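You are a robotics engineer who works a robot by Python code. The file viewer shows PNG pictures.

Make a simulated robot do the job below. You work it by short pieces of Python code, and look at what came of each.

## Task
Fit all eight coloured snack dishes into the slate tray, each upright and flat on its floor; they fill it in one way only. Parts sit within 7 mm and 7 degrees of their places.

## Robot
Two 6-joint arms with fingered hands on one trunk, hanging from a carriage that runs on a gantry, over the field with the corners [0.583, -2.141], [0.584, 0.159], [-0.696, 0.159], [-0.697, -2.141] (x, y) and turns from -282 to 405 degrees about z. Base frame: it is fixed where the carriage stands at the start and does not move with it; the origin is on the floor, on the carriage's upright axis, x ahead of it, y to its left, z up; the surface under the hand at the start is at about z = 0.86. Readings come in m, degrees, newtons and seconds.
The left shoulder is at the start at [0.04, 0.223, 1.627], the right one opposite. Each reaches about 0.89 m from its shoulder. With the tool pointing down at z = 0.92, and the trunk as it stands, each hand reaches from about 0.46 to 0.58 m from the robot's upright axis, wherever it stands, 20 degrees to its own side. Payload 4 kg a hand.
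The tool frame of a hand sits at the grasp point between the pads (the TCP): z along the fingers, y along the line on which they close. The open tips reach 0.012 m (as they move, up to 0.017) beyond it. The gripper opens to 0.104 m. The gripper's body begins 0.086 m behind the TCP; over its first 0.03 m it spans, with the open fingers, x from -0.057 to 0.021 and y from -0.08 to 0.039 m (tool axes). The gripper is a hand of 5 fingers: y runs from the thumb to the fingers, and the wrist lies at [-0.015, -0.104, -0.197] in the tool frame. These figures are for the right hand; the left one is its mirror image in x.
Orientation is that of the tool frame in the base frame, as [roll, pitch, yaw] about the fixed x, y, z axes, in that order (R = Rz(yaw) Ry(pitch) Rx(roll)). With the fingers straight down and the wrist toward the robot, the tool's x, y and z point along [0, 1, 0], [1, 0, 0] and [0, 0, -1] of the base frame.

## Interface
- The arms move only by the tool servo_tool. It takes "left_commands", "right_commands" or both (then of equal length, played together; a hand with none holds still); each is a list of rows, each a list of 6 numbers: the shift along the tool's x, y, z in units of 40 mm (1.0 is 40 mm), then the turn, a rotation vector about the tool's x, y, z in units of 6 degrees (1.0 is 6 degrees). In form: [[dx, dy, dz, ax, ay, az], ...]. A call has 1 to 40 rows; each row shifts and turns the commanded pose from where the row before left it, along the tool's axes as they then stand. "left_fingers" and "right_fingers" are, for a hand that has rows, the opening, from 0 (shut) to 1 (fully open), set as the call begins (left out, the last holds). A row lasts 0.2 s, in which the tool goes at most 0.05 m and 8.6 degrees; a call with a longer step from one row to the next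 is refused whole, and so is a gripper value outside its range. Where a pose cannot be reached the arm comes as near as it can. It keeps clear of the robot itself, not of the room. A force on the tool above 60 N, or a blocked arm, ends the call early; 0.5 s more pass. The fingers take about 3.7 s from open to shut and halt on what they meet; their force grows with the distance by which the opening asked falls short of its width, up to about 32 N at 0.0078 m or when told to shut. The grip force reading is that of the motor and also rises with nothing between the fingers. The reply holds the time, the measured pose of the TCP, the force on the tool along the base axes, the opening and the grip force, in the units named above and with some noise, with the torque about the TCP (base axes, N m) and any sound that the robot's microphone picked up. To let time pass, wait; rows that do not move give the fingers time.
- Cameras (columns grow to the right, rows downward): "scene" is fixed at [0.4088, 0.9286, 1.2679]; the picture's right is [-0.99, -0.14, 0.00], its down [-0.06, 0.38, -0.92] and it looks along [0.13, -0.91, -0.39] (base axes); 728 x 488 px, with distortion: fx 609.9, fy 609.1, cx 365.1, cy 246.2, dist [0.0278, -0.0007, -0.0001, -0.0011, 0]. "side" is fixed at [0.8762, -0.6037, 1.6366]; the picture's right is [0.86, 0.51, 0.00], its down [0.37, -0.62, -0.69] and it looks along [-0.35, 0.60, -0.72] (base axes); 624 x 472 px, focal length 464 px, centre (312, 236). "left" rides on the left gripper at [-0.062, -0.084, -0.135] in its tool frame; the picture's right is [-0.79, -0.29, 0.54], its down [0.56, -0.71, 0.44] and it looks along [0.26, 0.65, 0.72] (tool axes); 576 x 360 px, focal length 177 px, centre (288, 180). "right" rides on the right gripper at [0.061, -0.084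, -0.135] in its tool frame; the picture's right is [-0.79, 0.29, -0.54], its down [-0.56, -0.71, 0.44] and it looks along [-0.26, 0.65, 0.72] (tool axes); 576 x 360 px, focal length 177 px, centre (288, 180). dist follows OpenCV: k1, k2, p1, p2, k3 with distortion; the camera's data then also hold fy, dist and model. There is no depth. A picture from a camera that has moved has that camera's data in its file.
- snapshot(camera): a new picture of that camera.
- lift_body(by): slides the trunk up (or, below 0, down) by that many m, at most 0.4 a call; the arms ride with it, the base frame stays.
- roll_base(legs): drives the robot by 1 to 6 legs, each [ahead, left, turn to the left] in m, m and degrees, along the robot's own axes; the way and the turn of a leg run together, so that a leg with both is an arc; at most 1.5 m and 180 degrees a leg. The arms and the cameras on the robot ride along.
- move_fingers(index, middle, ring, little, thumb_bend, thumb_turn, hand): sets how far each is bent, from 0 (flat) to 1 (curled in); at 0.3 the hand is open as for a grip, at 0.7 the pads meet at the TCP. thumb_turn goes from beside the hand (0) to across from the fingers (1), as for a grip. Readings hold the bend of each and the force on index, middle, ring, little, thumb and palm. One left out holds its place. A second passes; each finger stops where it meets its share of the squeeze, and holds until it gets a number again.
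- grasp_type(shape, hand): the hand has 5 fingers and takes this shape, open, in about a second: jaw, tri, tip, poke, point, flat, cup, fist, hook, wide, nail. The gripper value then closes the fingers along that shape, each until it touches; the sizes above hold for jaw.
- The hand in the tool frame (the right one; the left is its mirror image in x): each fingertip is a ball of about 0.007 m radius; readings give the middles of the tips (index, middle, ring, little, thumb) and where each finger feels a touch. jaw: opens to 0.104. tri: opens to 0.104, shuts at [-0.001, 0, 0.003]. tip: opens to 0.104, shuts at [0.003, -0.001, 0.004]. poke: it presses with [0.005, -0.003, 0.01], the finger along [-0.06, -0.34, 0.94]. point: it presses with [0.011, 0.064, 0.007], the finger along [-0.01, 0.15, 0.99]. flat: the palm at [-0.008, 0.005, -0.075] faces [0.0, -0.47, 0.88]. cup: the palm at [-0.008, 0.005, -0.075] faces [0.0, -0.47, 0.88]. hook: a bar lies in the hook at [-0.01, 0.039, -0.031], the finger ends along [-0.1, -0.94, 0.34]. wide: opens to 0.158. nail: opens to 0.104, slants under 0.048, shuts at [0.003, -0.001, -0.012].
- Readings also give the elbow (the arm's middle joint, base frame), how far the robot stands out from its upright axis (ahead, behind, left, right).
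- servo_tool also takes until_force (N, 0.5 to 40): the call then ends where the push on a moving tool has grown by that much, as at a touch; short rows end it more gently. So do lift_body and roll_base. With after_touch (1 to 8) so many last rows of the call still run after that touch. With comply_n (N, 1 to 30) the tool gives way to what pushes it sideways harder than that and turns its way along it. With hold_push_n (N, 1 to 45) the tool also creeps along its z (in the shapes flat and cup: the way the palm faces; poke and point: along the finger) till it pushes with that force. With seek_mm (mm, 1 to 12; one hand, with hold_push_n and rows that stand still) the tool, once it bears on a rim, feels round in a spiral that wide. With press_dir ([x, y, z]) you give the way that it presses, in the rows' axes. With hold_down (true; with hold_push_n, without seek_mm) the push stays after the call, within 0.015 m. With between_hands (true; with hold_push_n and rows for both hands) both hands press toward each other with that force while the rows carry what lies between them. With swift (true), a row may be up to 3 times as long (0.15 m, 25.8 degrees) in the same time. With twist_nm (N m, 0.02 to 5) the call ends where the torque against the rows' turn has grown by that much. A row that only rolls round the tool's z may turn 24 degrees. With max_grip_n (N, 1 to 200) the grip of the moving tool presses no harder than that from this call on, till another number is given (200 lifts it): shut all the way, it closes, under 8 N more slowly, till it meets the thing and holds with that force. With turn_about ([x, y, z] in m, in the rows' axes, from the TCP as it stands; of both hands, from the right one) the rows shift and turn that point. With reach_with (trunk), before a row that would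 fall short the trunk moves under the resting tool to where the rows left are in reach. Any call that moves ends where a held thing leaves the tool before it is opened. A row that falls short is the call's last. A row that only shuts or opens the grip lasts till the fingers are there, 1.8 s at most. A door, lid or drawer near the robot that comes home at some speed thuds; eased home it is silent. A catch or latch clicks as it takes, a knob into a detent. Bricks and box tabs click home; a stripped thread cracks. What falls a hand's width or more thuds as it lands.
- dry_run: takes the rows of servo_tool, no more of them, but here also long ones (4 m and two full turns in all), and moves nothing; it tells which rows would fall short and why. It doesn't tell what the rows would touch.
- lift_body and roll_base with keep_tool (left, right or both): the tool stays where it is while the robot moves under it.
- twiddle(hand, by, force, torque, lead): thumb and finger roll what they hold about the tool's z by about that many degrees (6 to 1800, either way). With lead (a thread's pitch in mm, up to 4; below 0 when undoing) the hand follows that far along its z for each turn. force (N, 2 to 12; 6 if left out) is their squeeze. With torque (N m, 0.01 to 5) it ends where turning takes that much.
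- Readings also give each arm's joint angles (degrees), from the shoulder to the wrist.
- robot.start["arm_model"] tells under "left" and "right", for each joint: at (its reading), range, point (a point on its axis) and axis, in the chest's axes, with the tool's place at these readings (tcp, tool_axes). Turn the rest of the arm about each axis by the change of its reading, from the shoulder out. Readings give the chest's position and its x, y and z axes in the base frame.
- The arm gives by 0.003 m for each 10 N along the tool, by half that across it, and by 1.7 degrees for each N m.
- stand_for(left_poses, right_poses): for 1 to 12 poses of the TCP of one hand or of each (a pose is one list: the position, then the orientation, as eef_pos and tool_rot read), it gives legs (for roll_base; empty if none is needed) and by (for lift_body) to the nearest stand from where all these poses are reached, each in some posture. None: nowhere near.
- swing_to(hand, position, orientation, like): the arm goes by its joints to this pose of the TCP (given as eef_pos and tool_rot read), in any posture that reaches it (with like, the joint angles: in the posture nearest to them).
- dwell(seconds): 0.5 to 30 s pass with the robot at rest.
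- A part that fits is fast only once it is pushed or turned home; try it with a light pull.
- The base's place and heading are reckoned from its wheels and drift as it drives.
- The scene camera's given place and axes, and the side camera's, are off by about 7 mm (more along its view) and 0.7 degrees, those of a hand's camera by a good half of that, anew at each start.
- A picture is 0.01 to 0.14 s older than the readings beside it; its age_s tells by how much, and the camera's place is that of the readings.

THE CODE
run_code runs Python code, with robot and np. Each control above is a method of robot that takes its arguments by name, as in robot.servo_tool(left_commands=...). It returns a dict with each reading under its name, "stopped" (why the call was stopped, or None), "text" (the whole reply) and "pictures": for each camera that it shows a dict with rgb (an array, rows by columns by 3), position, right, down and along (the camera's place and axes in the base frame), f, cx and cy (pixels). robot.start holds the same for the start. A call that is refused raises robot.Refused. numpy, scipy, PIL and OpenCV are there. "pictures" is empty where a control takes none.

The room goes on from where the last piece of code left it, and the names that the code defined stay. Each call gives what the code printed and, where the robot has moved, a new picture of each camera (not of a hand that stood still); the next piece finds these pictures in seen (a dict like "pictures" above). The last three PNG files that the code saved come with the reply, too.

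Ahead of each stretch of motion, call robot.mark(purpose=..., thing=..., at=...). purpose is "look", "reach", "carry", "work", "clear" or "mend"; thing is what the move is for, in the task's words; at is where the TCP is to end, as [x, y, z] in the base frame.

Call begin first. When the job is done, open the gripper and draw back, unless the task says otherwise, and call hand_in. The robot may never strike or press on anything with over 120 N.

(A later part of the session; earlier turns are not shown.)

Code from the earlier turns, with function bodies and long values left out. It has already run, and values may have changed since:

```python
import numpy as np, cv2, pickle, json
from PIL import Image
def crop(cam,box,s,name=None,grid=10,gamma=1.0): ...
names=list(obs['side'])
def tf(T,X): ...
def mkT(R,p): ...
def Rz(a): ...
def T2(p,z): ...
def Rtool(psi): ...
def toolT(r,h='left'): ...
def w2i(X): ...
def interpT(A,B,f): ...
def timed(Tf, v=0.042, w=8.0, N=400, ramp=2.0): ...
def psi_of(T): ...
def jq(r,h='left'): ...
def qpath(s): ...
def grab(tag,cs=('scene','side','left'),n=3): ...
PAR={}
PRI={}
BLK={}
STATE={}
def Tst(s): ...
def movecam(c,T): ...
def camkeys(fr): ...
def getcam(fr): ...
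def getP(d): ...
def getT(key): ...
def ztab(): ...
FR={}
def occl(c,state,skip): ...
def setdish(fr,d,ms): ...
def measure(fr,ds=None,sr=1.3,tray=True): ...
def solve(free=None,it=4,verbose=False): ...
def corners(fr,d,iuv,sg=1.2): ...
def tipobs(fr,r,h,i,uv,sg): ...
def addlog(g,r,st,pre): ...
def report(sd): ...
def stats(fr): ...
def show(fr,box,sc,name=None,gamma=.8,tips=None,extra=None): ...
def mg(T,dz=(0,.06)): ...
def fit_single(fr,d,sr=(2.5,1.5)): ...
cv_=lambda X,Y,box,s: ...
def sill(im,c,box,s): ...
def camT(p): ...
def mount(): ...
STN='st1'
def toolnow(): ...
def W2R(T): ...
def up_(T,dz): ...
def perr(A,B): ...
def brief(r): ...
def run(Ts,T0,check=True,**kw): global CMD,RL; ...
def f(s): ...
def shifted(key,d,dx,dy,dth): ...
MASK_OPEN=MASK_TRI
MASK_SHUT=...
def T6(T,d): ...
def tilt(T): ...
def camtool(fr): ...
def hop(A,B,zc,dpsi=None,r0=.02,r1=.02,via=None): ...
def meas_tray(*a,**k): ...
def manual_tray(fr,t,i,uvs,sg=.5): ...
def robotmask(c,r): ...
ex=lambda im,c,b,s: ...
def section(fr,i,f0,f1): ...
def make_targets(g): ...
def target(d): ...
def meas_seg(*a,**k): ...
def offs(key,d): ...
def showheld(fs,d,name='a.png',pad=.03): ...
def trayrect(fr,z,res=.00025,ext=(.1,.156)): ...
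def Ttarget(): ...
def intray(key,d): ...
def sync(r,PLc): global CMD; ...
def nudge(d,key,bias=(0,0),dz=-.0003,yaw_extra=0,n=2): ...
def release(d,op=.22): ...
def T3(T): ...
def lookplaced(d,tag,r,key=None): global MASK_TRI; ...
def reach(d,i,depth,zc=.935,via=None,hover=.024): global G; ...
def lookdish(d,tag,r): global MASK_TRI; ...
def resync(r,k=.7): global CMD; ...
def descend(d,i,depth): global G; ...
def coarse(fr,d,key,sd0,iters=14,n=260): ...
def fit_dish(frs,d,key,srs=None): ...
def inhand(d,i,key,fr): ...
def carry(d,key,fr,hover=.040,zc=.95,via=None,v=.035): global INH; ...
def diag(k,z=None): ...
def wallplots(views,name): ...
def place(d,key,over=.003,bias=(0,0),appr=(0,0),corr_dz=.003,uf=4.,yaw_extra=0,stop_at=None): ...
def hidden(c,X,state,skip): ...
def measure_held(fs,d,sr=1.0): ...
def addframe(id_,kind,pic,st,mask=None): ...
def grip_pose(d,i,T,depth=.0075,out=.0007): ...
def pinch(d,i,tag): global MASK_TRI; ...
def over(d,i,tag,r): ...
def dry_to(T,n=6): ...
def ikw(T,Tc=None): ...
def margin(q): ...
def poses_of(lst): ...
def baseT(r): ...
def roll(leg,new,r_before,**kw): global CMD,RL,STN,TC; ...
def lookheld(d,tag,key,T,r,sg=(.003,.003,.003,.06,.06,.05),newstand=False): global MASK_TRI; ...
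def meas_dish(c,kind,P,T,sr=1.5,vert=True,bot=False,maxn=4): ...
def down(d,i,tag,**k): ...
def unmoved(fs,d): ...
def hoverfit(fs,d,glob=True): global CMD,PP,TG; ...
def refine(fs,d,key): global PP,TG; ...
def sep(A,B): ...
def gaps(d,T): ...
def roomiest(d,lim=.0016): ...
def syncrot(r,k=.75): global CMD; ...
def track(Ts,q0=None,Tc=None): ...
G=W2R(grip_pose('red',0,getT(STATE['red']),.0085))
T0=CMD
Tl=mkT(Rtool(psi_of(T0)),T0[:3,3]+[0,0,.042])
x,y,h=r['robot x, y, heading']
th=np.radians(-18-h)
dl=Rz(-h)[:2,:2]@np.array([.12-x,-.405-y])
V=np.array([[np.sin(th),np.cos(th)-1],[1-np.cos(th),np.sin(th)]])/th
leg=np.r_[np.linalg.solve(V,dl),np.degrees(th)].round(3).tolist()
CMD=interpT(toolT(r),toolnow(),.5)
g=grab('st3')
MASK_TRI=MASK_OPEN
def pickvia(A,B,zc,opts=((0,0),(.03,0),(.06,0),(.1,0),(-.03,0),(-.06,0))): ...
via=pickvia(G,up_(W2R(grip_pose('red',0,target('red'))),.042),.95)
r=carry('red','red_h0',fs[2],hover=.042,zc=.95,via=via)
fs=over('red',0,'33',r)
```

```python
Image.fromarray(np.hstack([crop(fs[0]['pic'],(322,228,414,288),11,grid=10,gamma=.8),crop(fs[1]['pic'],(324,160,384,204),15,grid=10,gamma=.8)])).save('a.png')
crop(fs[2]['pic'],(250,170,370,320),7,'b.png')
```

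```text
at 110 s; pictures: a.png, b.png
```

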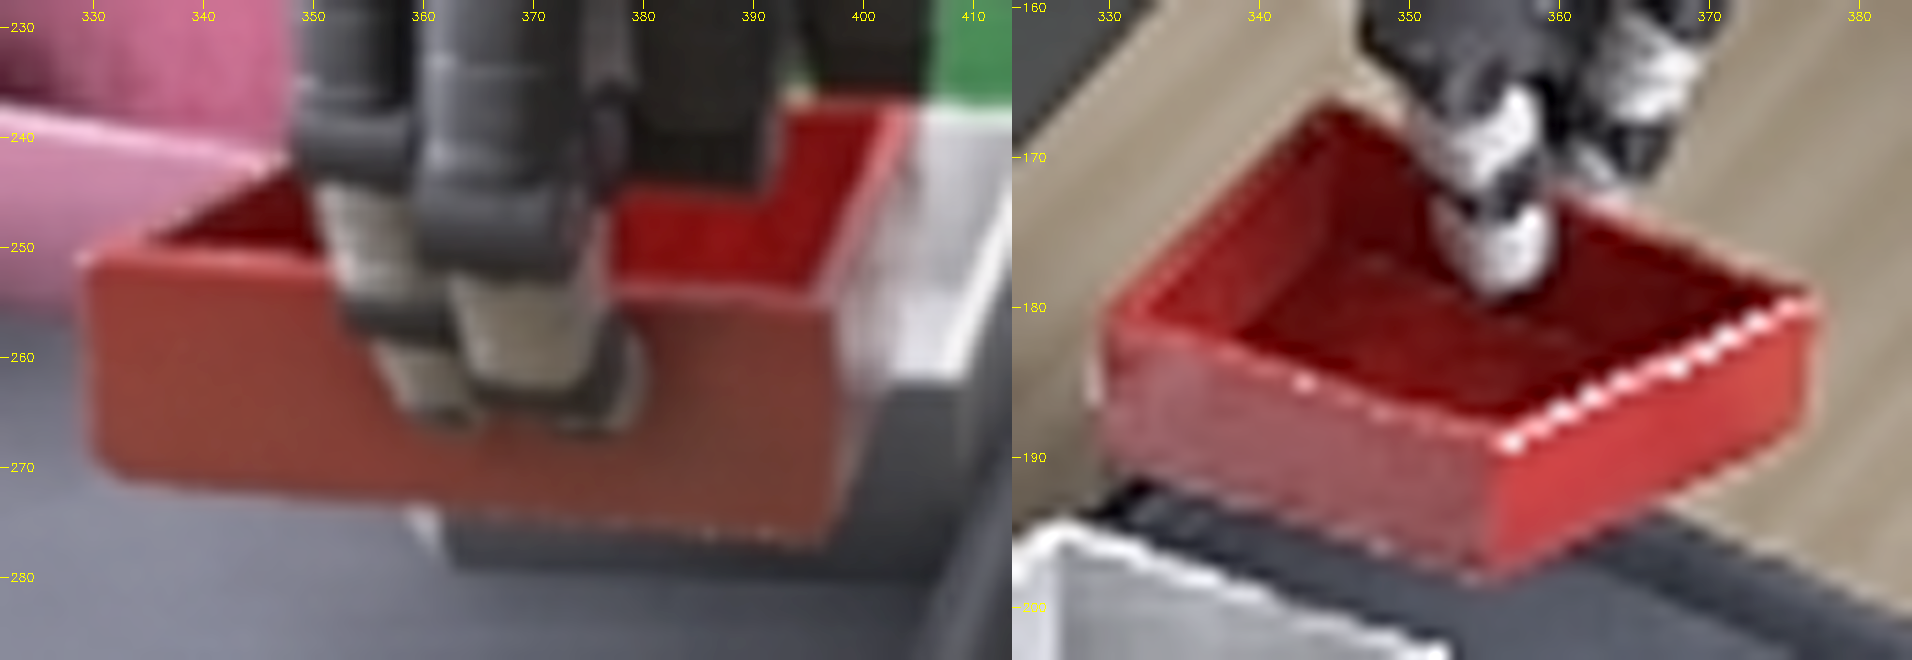

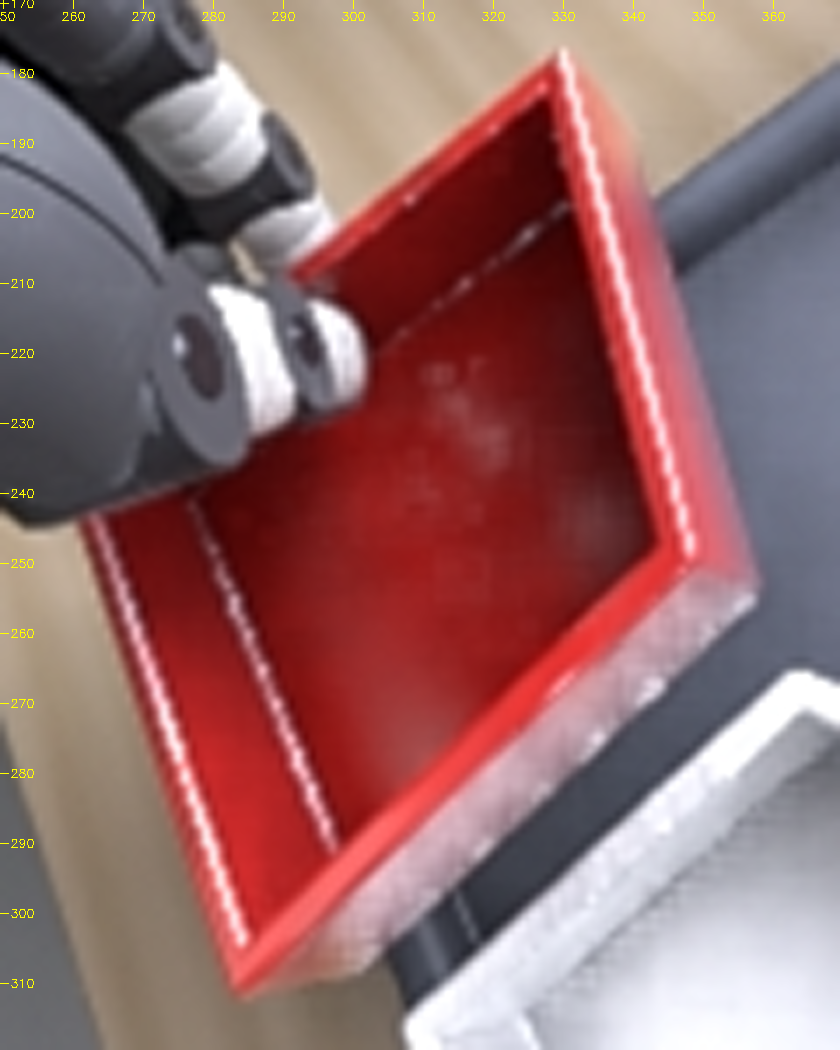

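```python
def refit_corners(fs,d,key,pts,drop=()):
    for fr in fs: BLK.pop((fr['id'],d),None)
    for fr,p,sg in zip(fs,pts,(.25,.25,.45)):
        if p: corners(fr,d,p,sg)
    solve([key,'n_'+fs[2]['id']],it=6); print(*offs(key,d)); print({k:b[1]().round(1).tolist() for k,b in BLK.items() if len(k)==3 and k[2]=='cor' and k[0] in [f['id'] for f in fs]})
    for sr in (1.,.8):
        measure_held(fs[:2],d,sr); solve([key,'n_'+fs[2]['id']]); print(*offs(key,d))
    for fr in fs: stats(fr)
    showheld(fs,d,pad=.008)
refit_corners(fs,'red','red_h1',[[(i,cv_(x,y,(322,228),11)) for i,x,y in ((0,76,263),(1,836,305),(2,908,100))],[(i,cv_(x-1012,y,(324,160),15)) for i,x,y in ((0,1821,295),(1,1328,93),(2,1103,318),(3,1503,452))],[(i,cv_(x,y,(250,170),7)) for i,x,y in ((0,564,44),(3,702,563),(2,238,998))]])
inhand('red',0,'red_h1',fs[2])
```

```text
dxyz mm [ 4.2  1.5 40.5] tilt [1.2 1.3] yaw 1.8
{('33scene', 'red', 'cor'): [1.7, -0.7, -1.6, -0.6, 2.5, 0.0], ('33side', 'red', 'cor'): [0.5, 2.5, -0.6, 1.0, 0.5, 0.8, 0.7, -0.0], ('33left', 'red', 'cor'): [-0.0, 1.2, -0.7, -2.9, -0.1, -0.2]}
dxyz mm [ 4.   1.5 40.7] tilt [1.2 0.9] yaw 1.7
dxyz mm [ 4.   1.5 40.6] tilt [1.2 1. ] yaw 1.7
33scene {'red': (8, 0.8)}
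33side {'red': (8, 1.2)}
33left {'white': (11, 1.5), 'pink': (2, 0.2), 'tray': (4, 1.5)}
rim point in tool [-1.4  0.2 -5.8] [-1.4  0.9 -7.1]
at 110 s; pictures: a.png
```

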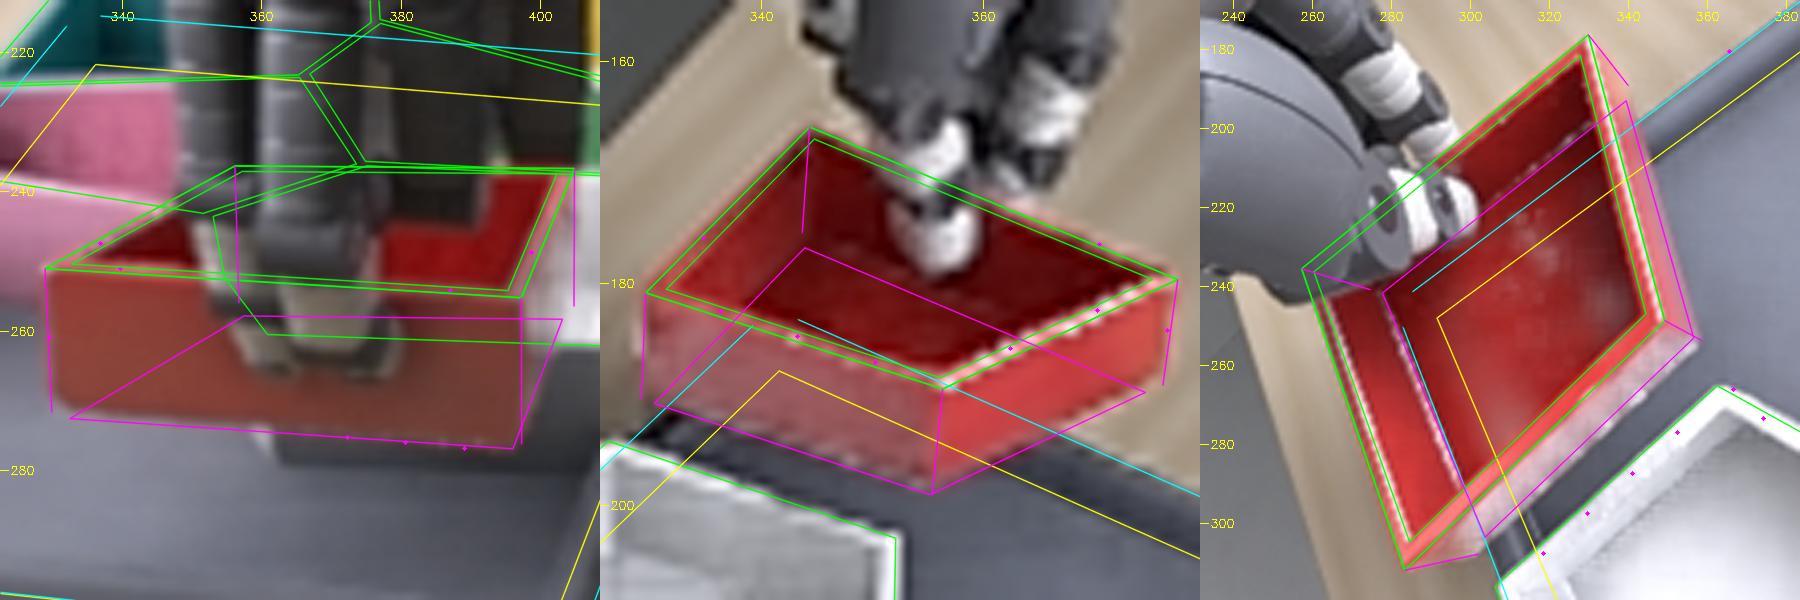

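```python
r,fs=down('red',0,'34',appr=(.0013,-.0007),bias=(-.0006,-.0002))
```

```text
{'stopped': "stopped in row 14 (left hand): the force on the tool changed by as much as was asked; the commanded pose now lies on the row's line, as far along as the tool got", 'time_s': 113.2, 'eef_pos': [0.5148, 0.2184, 0.8967], 'wrist_force': [0.6, 0.2, 0.1], 'ft_torque': [0.04, 0.01, -0.01], 'opening': 0.0001, 'gripper_force': 30.4, 'finger forces': [16.2, 14.0, 0.1, 0.0, 30.4, 0.0]} chest z 1.5195 tips [[-0.0059, 0.0079, 0.004], [0.0098, 0.0056, 0.0029], [-0.0016, -0.0058, 0.0029]]
['left_touch: [[-0.0074, 0.0035, 0.0038], [0.0088, 0.0021, 0.0028], -, -, [0.0003, -0.0006, 0.0034]]', "stopped in row 14 (left hand): the force on the tool changed by as much as was asked; the commanded pose now lies on the row's line, as far along as the tool got"]
  reading vs aim [ 1.5 -1.   3.7] [-0.03 -0.23 -0.08]
  vs place [ 1.5 -1.   0.7] [-0.03 -0.23 -0.08] [0.8 0.9 0.1] [-0.05 -0.13 -0.06]
34scene {'red': (3, 0.7)}
34side {'red': (6, 1.1)}
34left {'white': (7, 1.2), 'tray': (4, 0.7), 'pink': (1, 0.1), 'red': (5, 1.1)}
n [ 1.7  1.1  0.5 -1.9 -1.6 -0.9] sd [ 0.2  0.6  0.4 24.3  7.6 13.2] st3 [ 0.4 -0.9  0.8]
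dxyz mm [-1.3 -2.6  0.3] tilt [ 6.1 -2.4] yaw -3.0
rim point in tool [-2.2 -1.5 -9.9] [-7.6 -0.2 -4. ]
[[  8.7 136.7   5.2]
 [-82.4 141.6   2.7]
 [-85.8  75.   -4.7]
 [-18.   80.2  -1.9]]
at 113 s; pictures: scene, left, side, a.png
```

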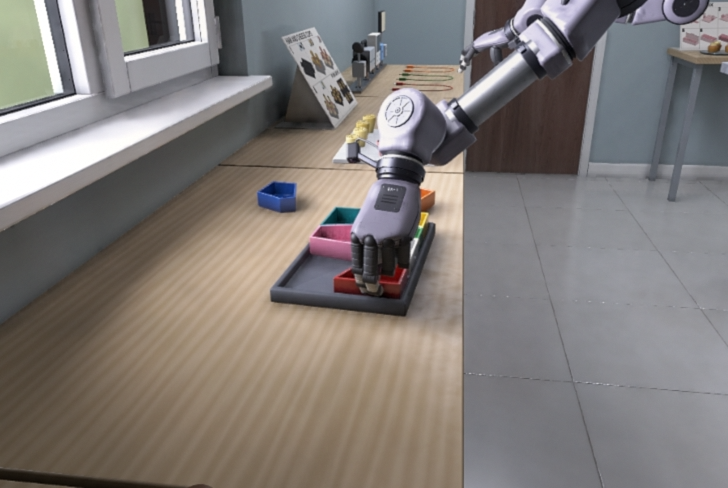

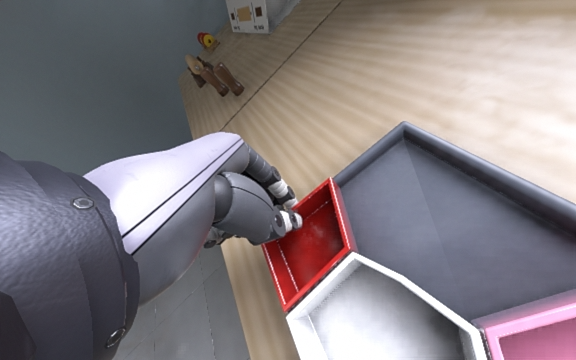

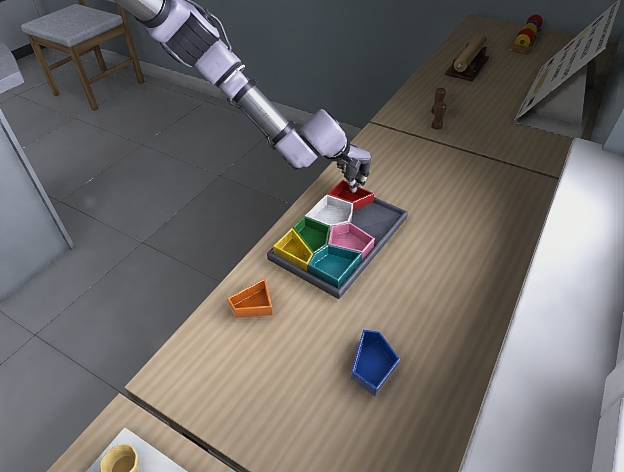

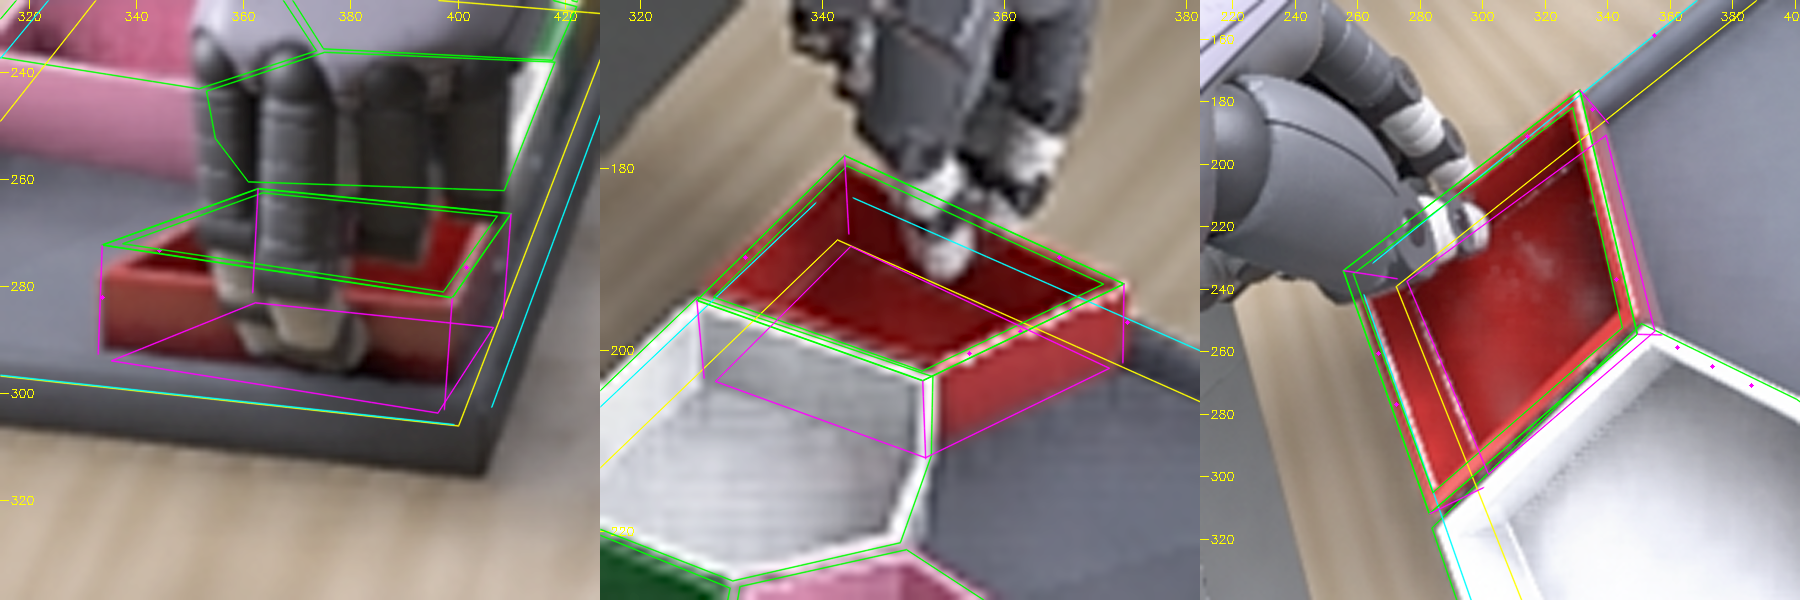

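```python
for fr in fs: BLK.pop((fr['id'],'red'),None)
solve(['n_34left'])
Te=camtool(fs[2])@np.linalg.inv(camtool(FR['33left']))@getT('red_h1'); PAR['red_h2']=T6(Te,'red'); PRI['red_h2']=(PAR['red_h2'].copy(),np.array([.001,.001,.001,.01,.01,.015])); print(*offs('red_h2','red'))
for sr in (1.3,1.): measure_held(fs,'red',sr); solve(['red_h2','n_34left']); print(*offs('red_h2','red'))
for fr in fs: stats(fr)
print(intray('red_h2','red')); showheld(fs,'red',pad=.012)
```

```text
dxyz mm [-0.3 -1.3 -1.1] tilt [ 0.2 -0.2] yaw 0.0
dxyz mm [-0.5 -1.5 -0.5] tilt [ 0.1 -0.2] yaw 0.1
dxyz mm [-0.5 -1.5 -0.4] tilt [ 0.  -0.2] yaw 0.1
34scene {'red': (8, 0.5)}
34side {'red': (5, 1.4)}
34left {'white': (7, 1.2), 'tray': (4, 0.8), 'pink': (1, 0.1), 'red': (8, 0.3)}
[[  7.1 137.6  -0.2]
 [-84.2 137.5  -0.5]
 [-84.1  70.4  -0.6]
 [-16.6  79.3  -0.4]]
at 113 s; pictures: a.png
```

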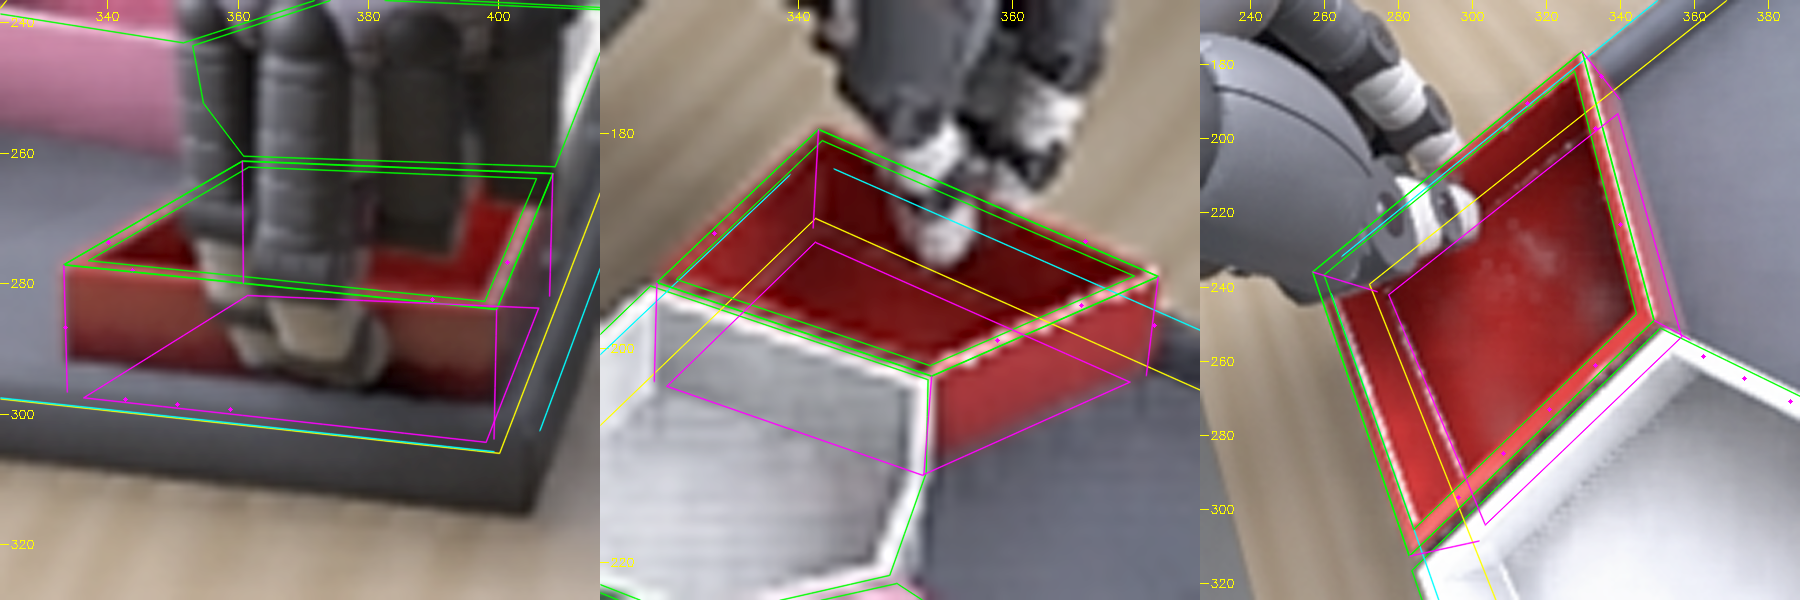

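```python
_hid=hidden
def hidden(c,X,state,skip):
    out=_hid(c,X,state,skip); Ti=np.linalg.inv(T2(PAR['TR'][:3],ztab())); A=tf(Ti,X); cl=tf(Ti,c['position'])[0]; t=(.024-A[:,2])/(cl[2]-A[:,2]); B=A+t[:,None]*(cl-A)
    return out|((t>0)&(abs(A[:,0])<.088)&(abs(A[:,1])<.143)&((abs(B[:,0])>.087)|(abs(B[:,1])>.142)))
def lookplaced(d,tag,r):
    global MASK_TRI
    key=d+'_t0'; g=grab(d+tag); PAR[key]=T3(getT(d+'_h2')); STATE[d]=key; MASK_TRI=MASK_OPEN|MASK_SHUT; fs=addlog(g,r,STN,tag); lf=fs[2]; others=[o for o in names if o!=d]
    for sr in (2.5,1.2):
        measure(lf,others,sr=sr)
        if any(k[0]==lf['id'] for k in BLK): solve(['n_'+lf['id']],it=3)
    for sr in (1.6,1.2,1.): measure_held(fs,d,sr); sd=solve([key,'n_'+lf['id']],it=3)
    for fr in fs: stats(fr)
    print(*offs(key,d)); return fs
measure_held(fs,'red',1.); solve(['red_h2','n_34left'])
r=release('red'); fs=lookplaced('red','35',r); unmoved(fs,'orange')
r=reach('orange',2,.0085,zc=.94); syncrot(r); fs=lookdish('orange','36',r); hoverfit(fs,'orange'); show(fs[2],(200,150,450,360),4,'a.png',tips=r,gamma=.8); show(fs[0],(260,195,445,320),7,'b.png')
```

```text
{'stopped': None, 'time_s': 114.8, 'eef_pos': [0.5149, 0.2184, 0.8967], 'wrist_force': [0.4, -0.6, -0.3], 'ft_torque': [0.02, -0.01, 0.0], 'opening': 0.0232, 'gripper_force': 0.0, 'finger forces': [0.0, 0.0, 0.0, 0.0, 0.0, 0.0]} chest z 1.5195 tips [[-0.0069, 0.0195, 0.0038], [0.0092, 0.0181, 0.0038], [0.0001, -0.0202, 0.0029]]
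['left_mean force: [-0.28, -0.31, 0.31]', 'right_mean force: [0.11, 0.01, -0.17]']
  reading vs aim [ 1.6 -1.   0.3] [-0.13 -0.21 -0.08]
35scene {'red': (3, 0.4)}
35side {'red': (4, 0.4)}
35left {'white': (11, 1.3), 'pink': (1, 0.5), 'tray': (4, 1.3), 'red': (8, 0.2)}
dxyz mm [-0.4 -1.3  0. ] tilt [0. 0.] yaw 0.0
orange check [(-0.1, 0.0, 0.1, 8.0, 0.4)]
{'stopped': None, 'time_s': 117.9, 'eef_pos': [0.5143, -0.1571, 0.9091], 'wrist_force': [-0.7, -0.7, -0.2], 'ft_torque': [0.0, -0.02, -0.01], 'opening': 0.0257, 'gripper_force': 0.1, 'finger forces': [0.1, 0.0, 0.1, 0.1, 0.0, 0.0]} chest z 1.5195 tips [[-0.008, 0.0199, 0.004], [0.0104, 0.0201, 0.0042], [-0.0001, -0.021, 0.003]]
  reading vs aim [ 1.8  0.8 -0.6] [0.21 0.07 0.09]
cam vs aim [ 2.   0.7 -1.2] [-0.    0.01  0.1 ]
36scene None
36side (-0.6, 0.1, -0.3, 4.0, 0.3)
36left (0.2, -0.6, 0.7, 8.0, 1.6)
n 3240 mad 0.6463549400764423
zr [890.6] +- [0.3]
dim [ 3.1 31.3] +- [0.  0.1]
TR [547.8  78.6 -88.5  85.2 141.7   8.4  21.9  10.3] +- [0.3 0.4 1.1 0.2 0.2 0.2 0.2 0.1]
c_left [-0.9  0.  -5.1  4.8  0.2  4.7] +- [0.3 0.2 0.3 0.7 0.6 0.7]
st1 [0.  0.  0.9] +- [0.4 0.5 1.1]
st2 [-0.1 -0.7  0.4] +- [0.4 0.5 1.1]
Q [ 86.244  142.0978   3.6953]
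extent [ 84.0602 139.221 ] res 0.14805469041406782
36scene {'yellow': (7, 0.6), 'teal': (8, 0.7), 'green': (9, 1.4), 'white': (13, 0.8), 'pink': (18, 1.1), 'red': (19, 1.1)}
36side {'yellow': (8, 0.4), 'teal': (15, 1.4), 'green': (8, 2.4), 'white': (10, 0.8), 'pink': (8, 0.5), 'red': (9, 1.3)}
36left {'orange': (9, 1.1), 'teal': (1, 0.2), 'blue': (15, 0.6)}
yellow dxyz mm [1.6 0.4 0. ] tilt [0. 0.] yaw 0.3
teal dxyz mm [0.6 1.9 0. ] tilt [0. 0.] yaw -0.1
green dxyz mm [1.1 0.4 0. ] tilt [0. 0.] yaw -0.5
white dxyz mm [ 0.1 -0.6  0. ] tilt [0. 0.] yaw 0.4
pink dxyz mm [0.6 0.6 0. ] tilt [0. 0.] yaw -0.1
red dxyz mm [-0.4 -1.3  0. ] tilt [0. 0.] yaw 0.2
tool by picture [ 1.6  1.3 -0.6]
at 118 s; pictures: scene, left, side, a.png, b.png
```

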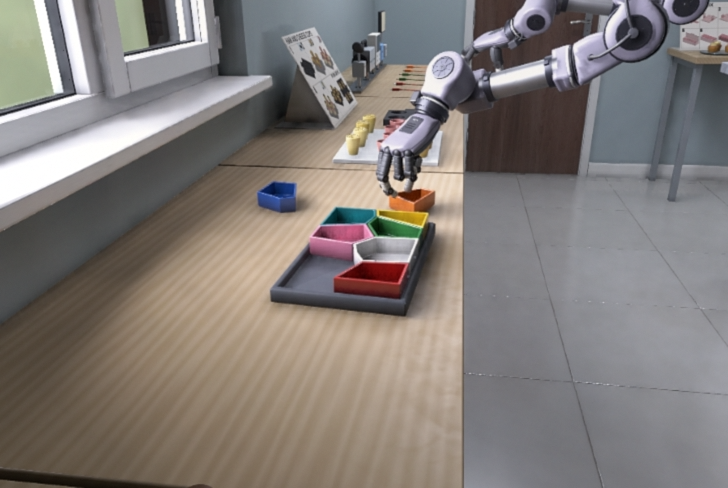

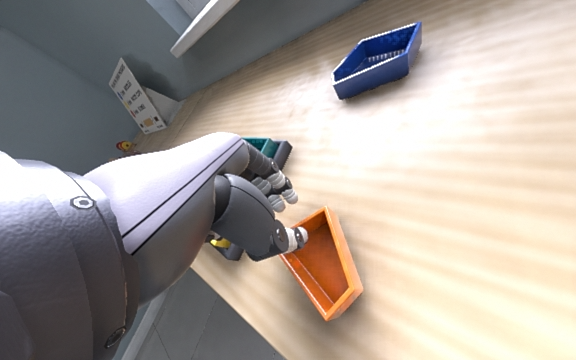

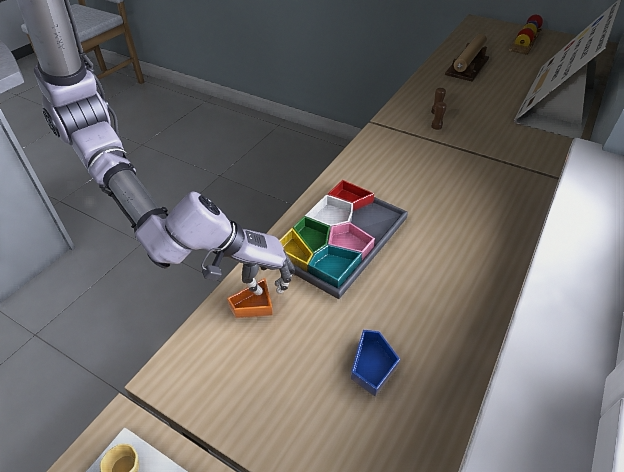

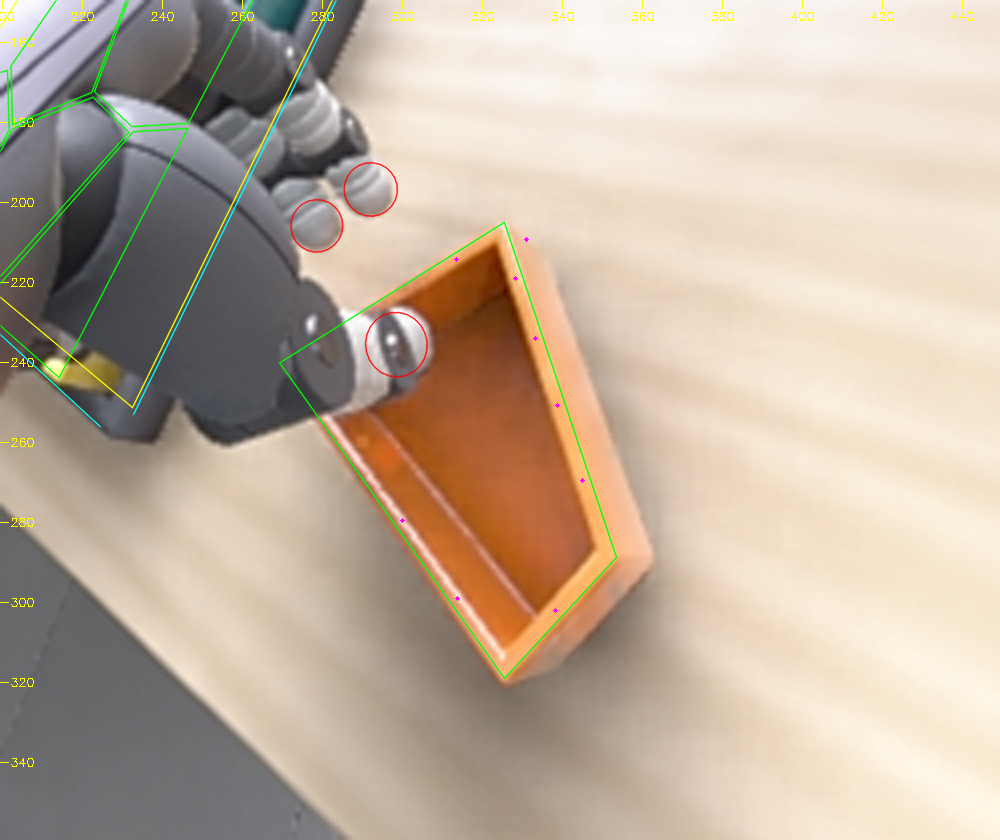

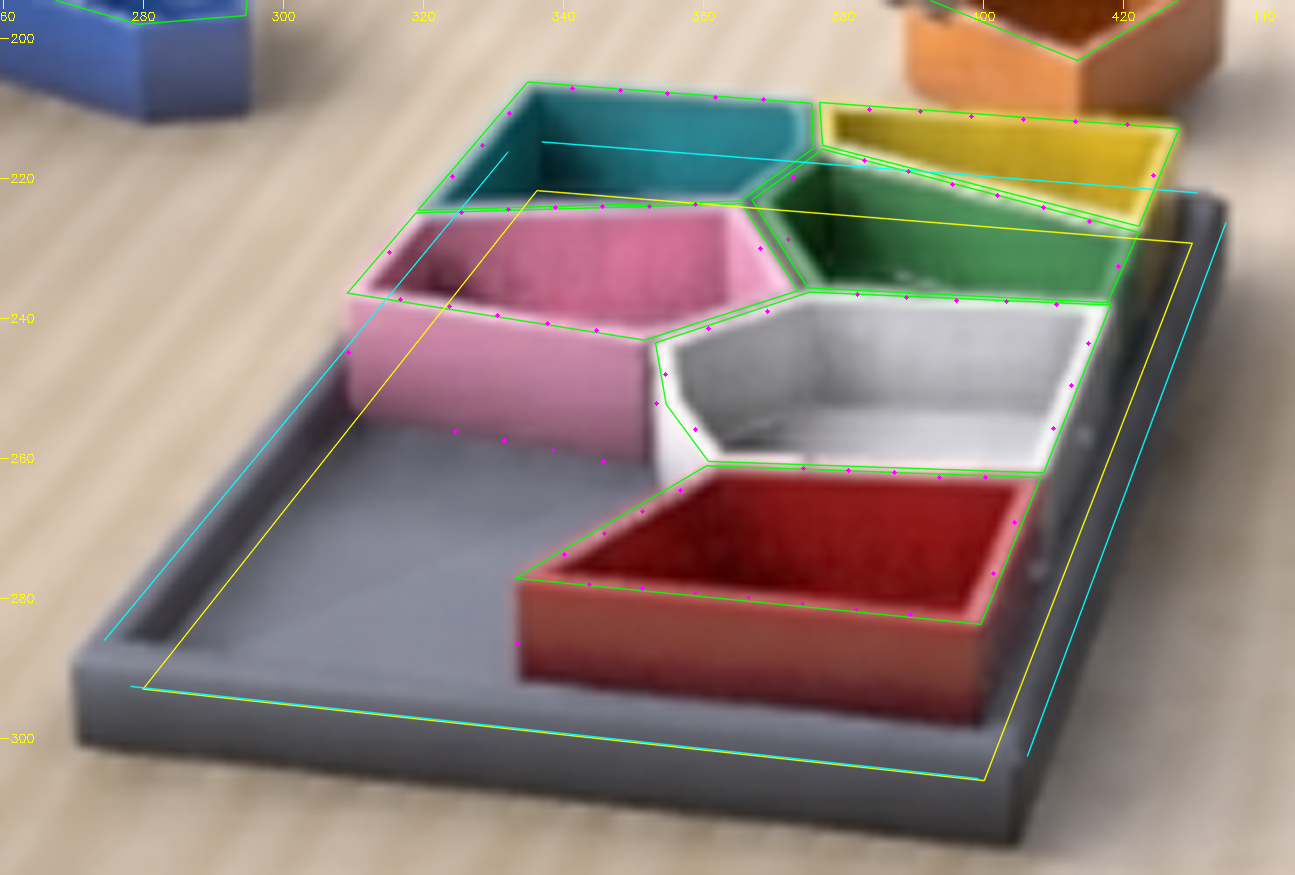

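```python
via=pickvia(G,up_(W2R(grip_pose('orange',2,target('orange'))),.042),.95)
r=descend('orange',2,.0085); fs=pinch('orange',2,'37')
r=carry('orange','orange_h0',fs[2],hover=.042,zc=.95,via=via); syncrot(r); resync(r,.7); fs=over('orange',2,'38',r)
ap=roomiest('orange'); show(fs[2],(200,140,480,360),5,'b.png')
```

```text
via (0, 0) 0.0 16.0 18.5
{'stopped': None, 'time_s': 118.9, 'eef_pos': [0.513, -0.1588, 0.8839], 'wrist_force': [0.9, -0.2, -0.3], 'ft_torque': [-0.01, 0.03, -0.01], 'opening': 0.0257, 'gripper_force': 0.0, 'finger forces': [0.0, 0.1, 0.1, 0.0, 0.0, 0.1]} chest z 1.5195 tips [[-0.008, 0.0199, 0.004], [0.0104, 0.0201, 0.0042], [-0.0001, -0.021, 0.003]]
  reading vs aim [ 0.6 -1.  -1.7] [ 0.14 -0.    0.08]
{'stopped': None, 'time_s': 120.8, 'eef_pos': [0.5133, -0.1587, 0.884], 'wrist_force': [0.3, 0.2, 0.1], 'ft_torque': [0.0, -0.06, 0.0], 'opening': 0.0, 'gripper_force': 32.2, 'finger forces': [17.0, 12.9, 0.0, 0.0, 29.9, 0.0]} chest z 1.5195 tips [[-0.0065, 0.006, 0.0041], [0.0101, 0.0064, 0.0026], [0.0013, -0.0071, 0.0022]]
['left_mean force: [0.11, -0.12, 0.26]', 'left_touch: [[-0.0063, 0.0021, 0.0043], [0.0101, 0.0022, 0.0028], -, -, [0.0011, -0.0016, 0.0028]]', 'right_mean force: [-0.04, 0.01, -0.05]']
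  reading vs aim [ 0.9 -0.9 -1.6] [ 0.21 -0.07  0.08]
{'stopped': None, 'time_s': 121.7, 'eef_pos': [0.513, -0.1587, 0.884], 'wrist_force': [-0.3, 0.0, -0.1], 'ft_torque': [0.0, 0.0, -0.02], 'opening': 0.0, 'gripper_force': 30.5, 'finger forces': [18.1, 12.5, 0.0, 0.0, 30.9, 0.0]} chest z 1.5195 tips [[-0.0062, 0.0046, 0.004], [0.0101, 0.0064, 0.0026], [-0.0009, -0.0077, 0.0023]]
['left_mean force: [-0.18, 0.15, 0.02]', 'left_touch: [[-0.0066, 0.0023, 0.0042], [0.0101, 0.0014, 0.003], -, -, [-0.0001, -0.0013, 0.0029]]', 'right_mean force: [-0.14, -0.31, 0.07]']
moved by pinch [  0.8   0.3   1.1 -12.9  -4.1   6.8]
rim point in tool [ 0.6 -0.  -7.3] [ 0.4 -0.7 -0.3]
{'stopped': None, 'time_s': 124.8, 'eef_pos': [0.6374, 0.1141, 0.9353], 'wrist_force': [-0.2, 0.2, -2.1], 'ft_torque': [-0.01, -0.04, -0.02], 'opening': 0.0, 'gripper_force': 29.9, 'finger forces': [18.1, 12.3, 0.0, 0.0, 30.3, 0.1]} chest z 1.5195 tips [[-0.0062, 0.0058, 0.0041], [0.0099, 0.0041, 0.0031], [-0.0009, -0.0077, 0.0023]]
['left_touch: [[-0.0063, 0.0025, 0.0038], [0.0109, 0.0004, 0.0027], -, -, [-0.0003, -0.0017, 0.0027]]']
  reading vs aim [ 3.  -0.3 -0.3] [-0.21 -0.08  0.03]
38scene {'orange': (14, 0.6)}
38side {'orange': (8, 1.4)}
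38left {'teal': (12, 1.3), 'green': (4, 2.7), 'white': (9, 1.8), 'pink': (18, 1.1), 'blue': (8, 1.8), 'red': (2, 1.0), 'tray': (2, 0.2), 'orange': (11, 0.6)}
n [-1.5  0.7 -1.2  0.2  1.2 -1.6] sd [0.1 0.1 0.2 6.7 7.6 6.1] st3 [ 0.4 -1.   1.2]
dxyz mm [-0.  -1.1 41.8] tilt [1.3 0.6] yaw 1.8
rim point in tool [ 0.5 -1.3 -7.7] [ 0.5  1.6 -2.1]
nominal {'+x': 1.05, 'white': 2.88, 'pink': 2.25} best [-0.8  1.6] {'+x': 1.99, 'white': 2.48, 'pink': 3.61}
at 125 s; pictures: scene, left, side, a.png, b.png
```

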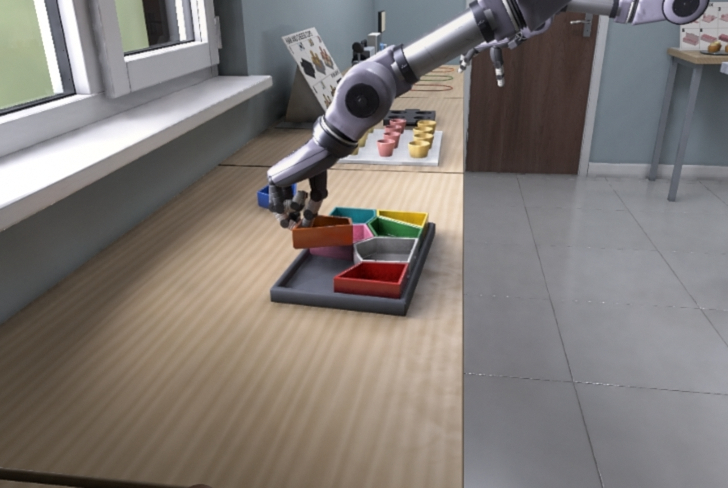

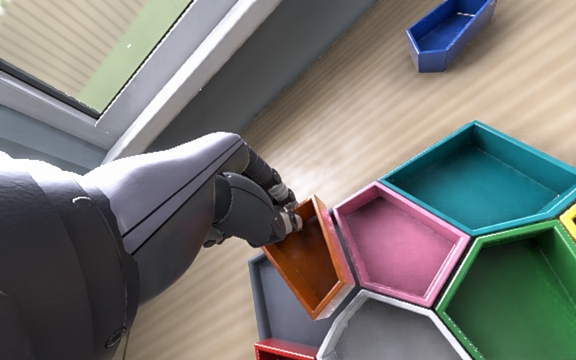

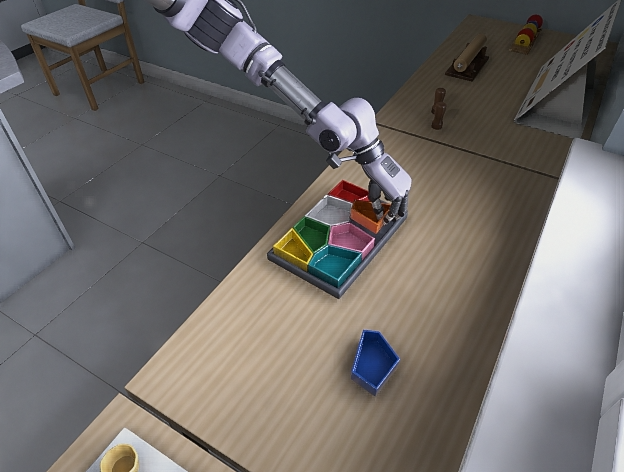

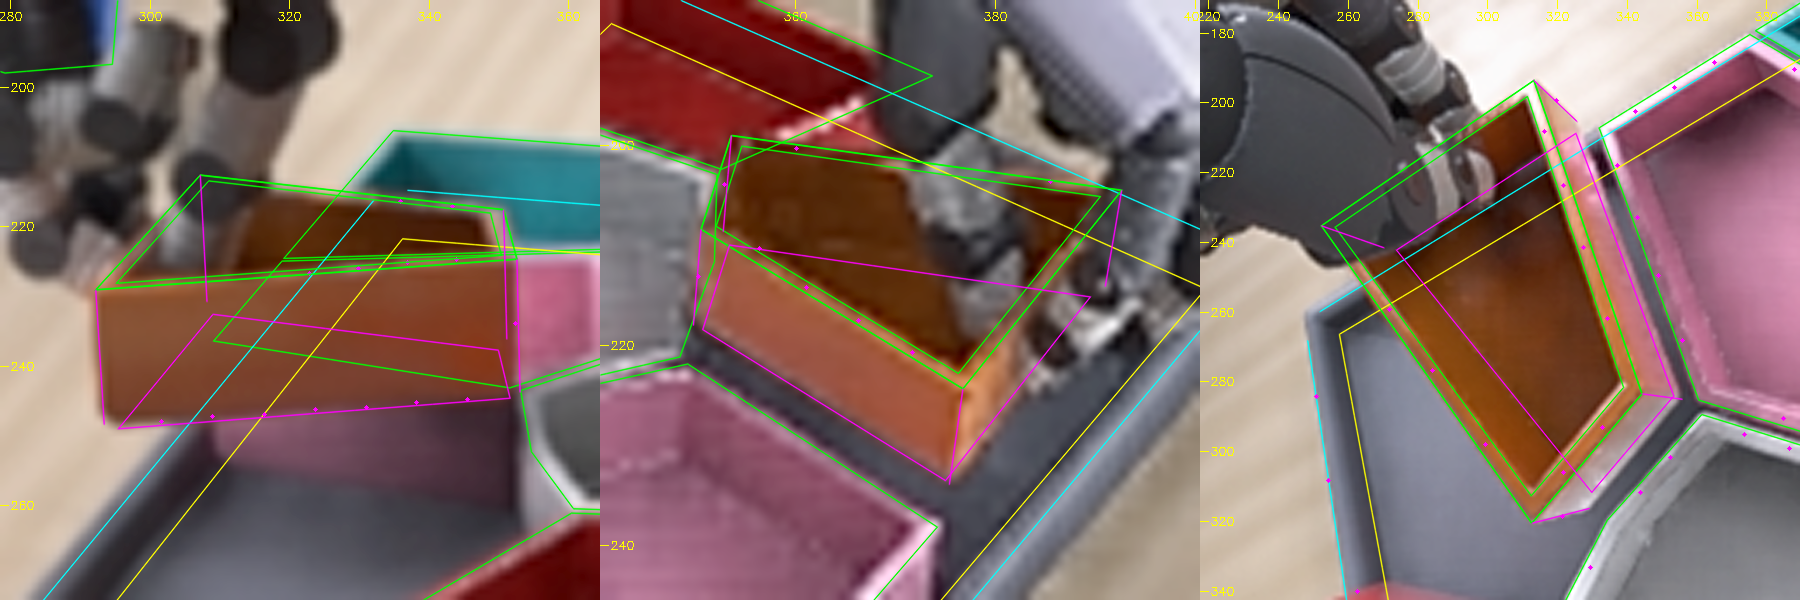

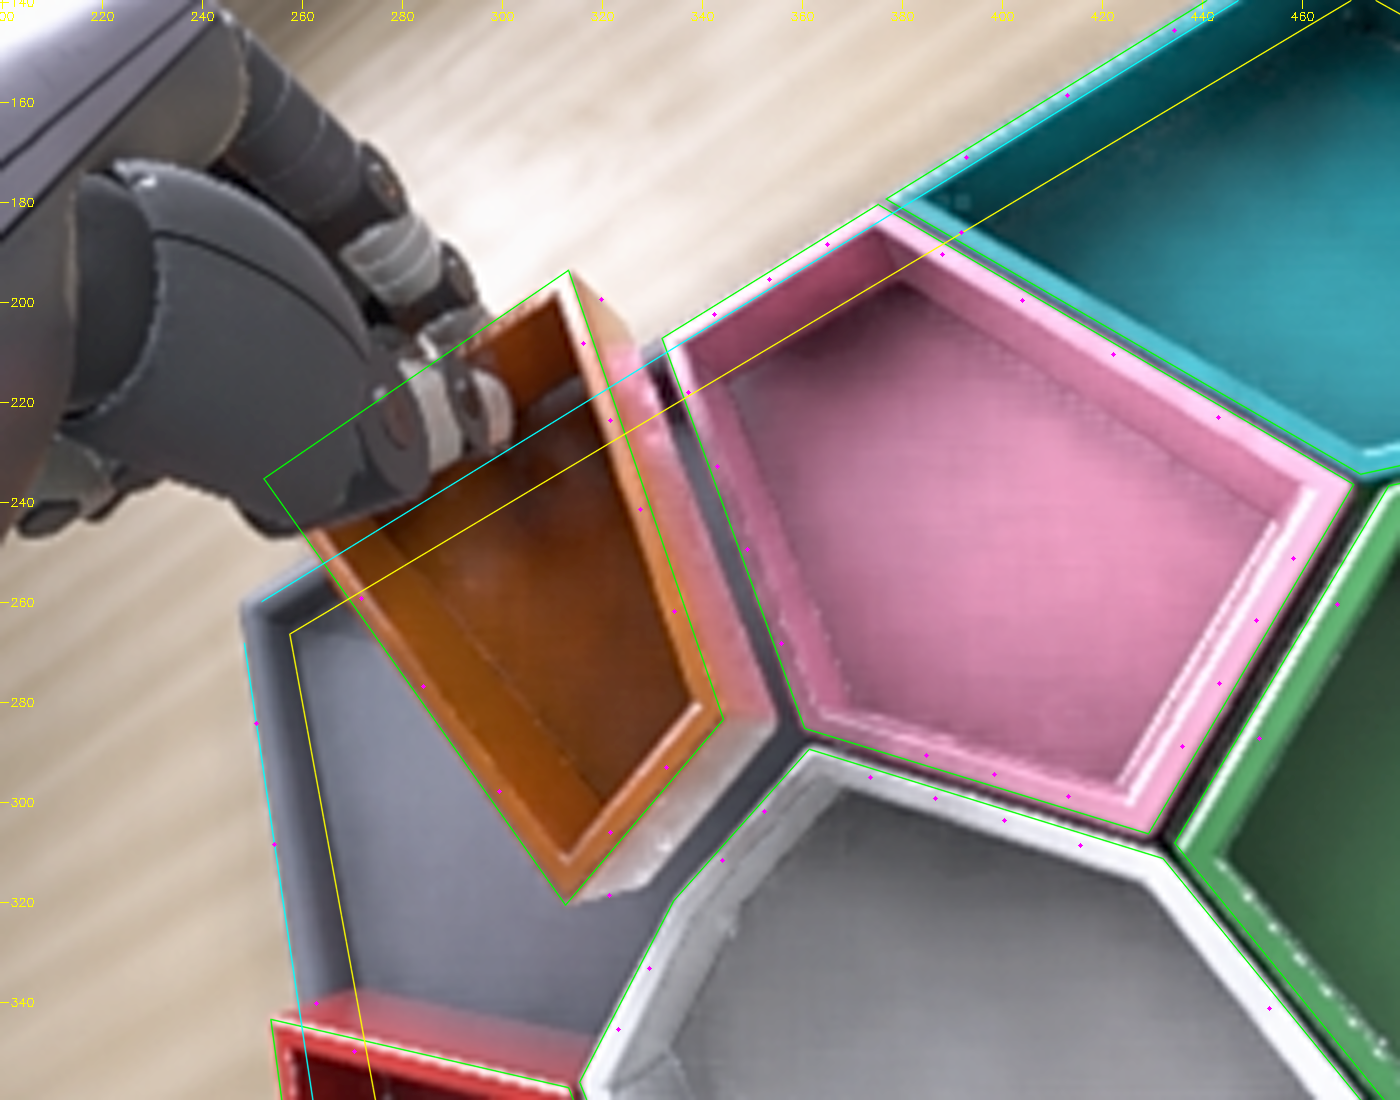

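```python
def down(d,i,tag,prev,**k):
    global MASK_TRI
    r,Te=place(d,d+'_h1',**k); key=d+'_h2'; g=grab(d+tag); PAR[key]=T6(Te,d); STATE[d]=key; MASK_TRI=MASK_SHUT; fs=addlog(g,r,STN,tag); lf=fs[2]
    for sr in (2.5,1.8,1.2): measure(lf,[o for o in names if o!=d],sr=sr); solve(['n_'+lf['id']],it=3)
    PAR[key]=T6(camtool(lf)@np.linalg.inv(camtool(prev))@getT(d+'_h1'),d); PRI[key]=(PAR[key].copy(),np.array([.001,.001,.001,.012,.012,.02]))
    for sr in (1.6,1.2,1.): measure_held(fs,d,sr); solve([key,'n_'+lf['id']])
    for fr in fs: stats(fr)
    print(*offs(key,d)); inhand(d,i,key,lf); print(intray(key,d),gaps(d,getT(key))); showheld(fs,d,pad=.025); return r,fs
r,fs=down('orange',2,'39',fs[2],appr=(-.0008,.0016),bias=(-.0003,-.0008))
```

```text
{'stopped': "stopped in row 14 (left hand): the force on the tool changed by as much as was asked; the commanded pose now lies on the row's line, as far along as the tool got", 'time_s': 128.0, 'eef_pos': [0.6359, 0.1123, 0.8942], 'wrist_force': [0.0, 0.2, 1.1], 'ft_torque': [-0.03, -0.04, 0.0], 'opening': 0.0, 'gripper_force': 31.2, 'finger forces': [18.2, 12.5, 0.1, 0.0, 30.8, 0.0]} chest z 1.5195 tips [[-0.0062, 0.0058, 0.0041], [0.0099, 0.0041, 0.0031], [-0.0009, -0.0077, 0.0023]]
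['left_touch: [[-0.0059, 0.0021, 0.0041], [0.0104, 0.0013, 0.003], -, -, [0.0001, -0.0026, 0.0037]]', "stopped in row 14 (left hand): the force on the tool changed by as much as was asked; the commanded pose now lies on the row's line, as far along as the tool got"]
  reading vs aim [ 0.1 -0.6  3.9] [-0.02 -0.12  0.02]
  vs place [ 0.1 -0.6  0.9] [-0.02 -0.12  0.02] [ 0.1 -1.   0.3] [ 0.11 -0.1   0.11]
39scene {'orange': (15, 0.6)}
39side {}
39left {'teal': (12, 2.5), 'green': (4, 3.5), 'white': (5, 2.5), 'pink': (15, 1.1), 'blue': (4, 2.7), 'tray': (2, 0.9), 'orange': (9, 0.4)}
dxyz mm [ 0.7 -1.3  0.1] tilt [-0.4  0.5] yaw 0.3
rim point in tool [ 0.9 -0.6 -7. ] [ 1.1  1.  -2.4]
[[ 3.2 49.6  0.4]
 [13.2 19.6  0.6]
 [84.7  8.5  0.1]
 [84.4 82.4 -0.4]] {'+x': 0.05, 'white': 3.36, 'pink': 1.07}
at 128 s; pictures: scene, left, side, a.png
```

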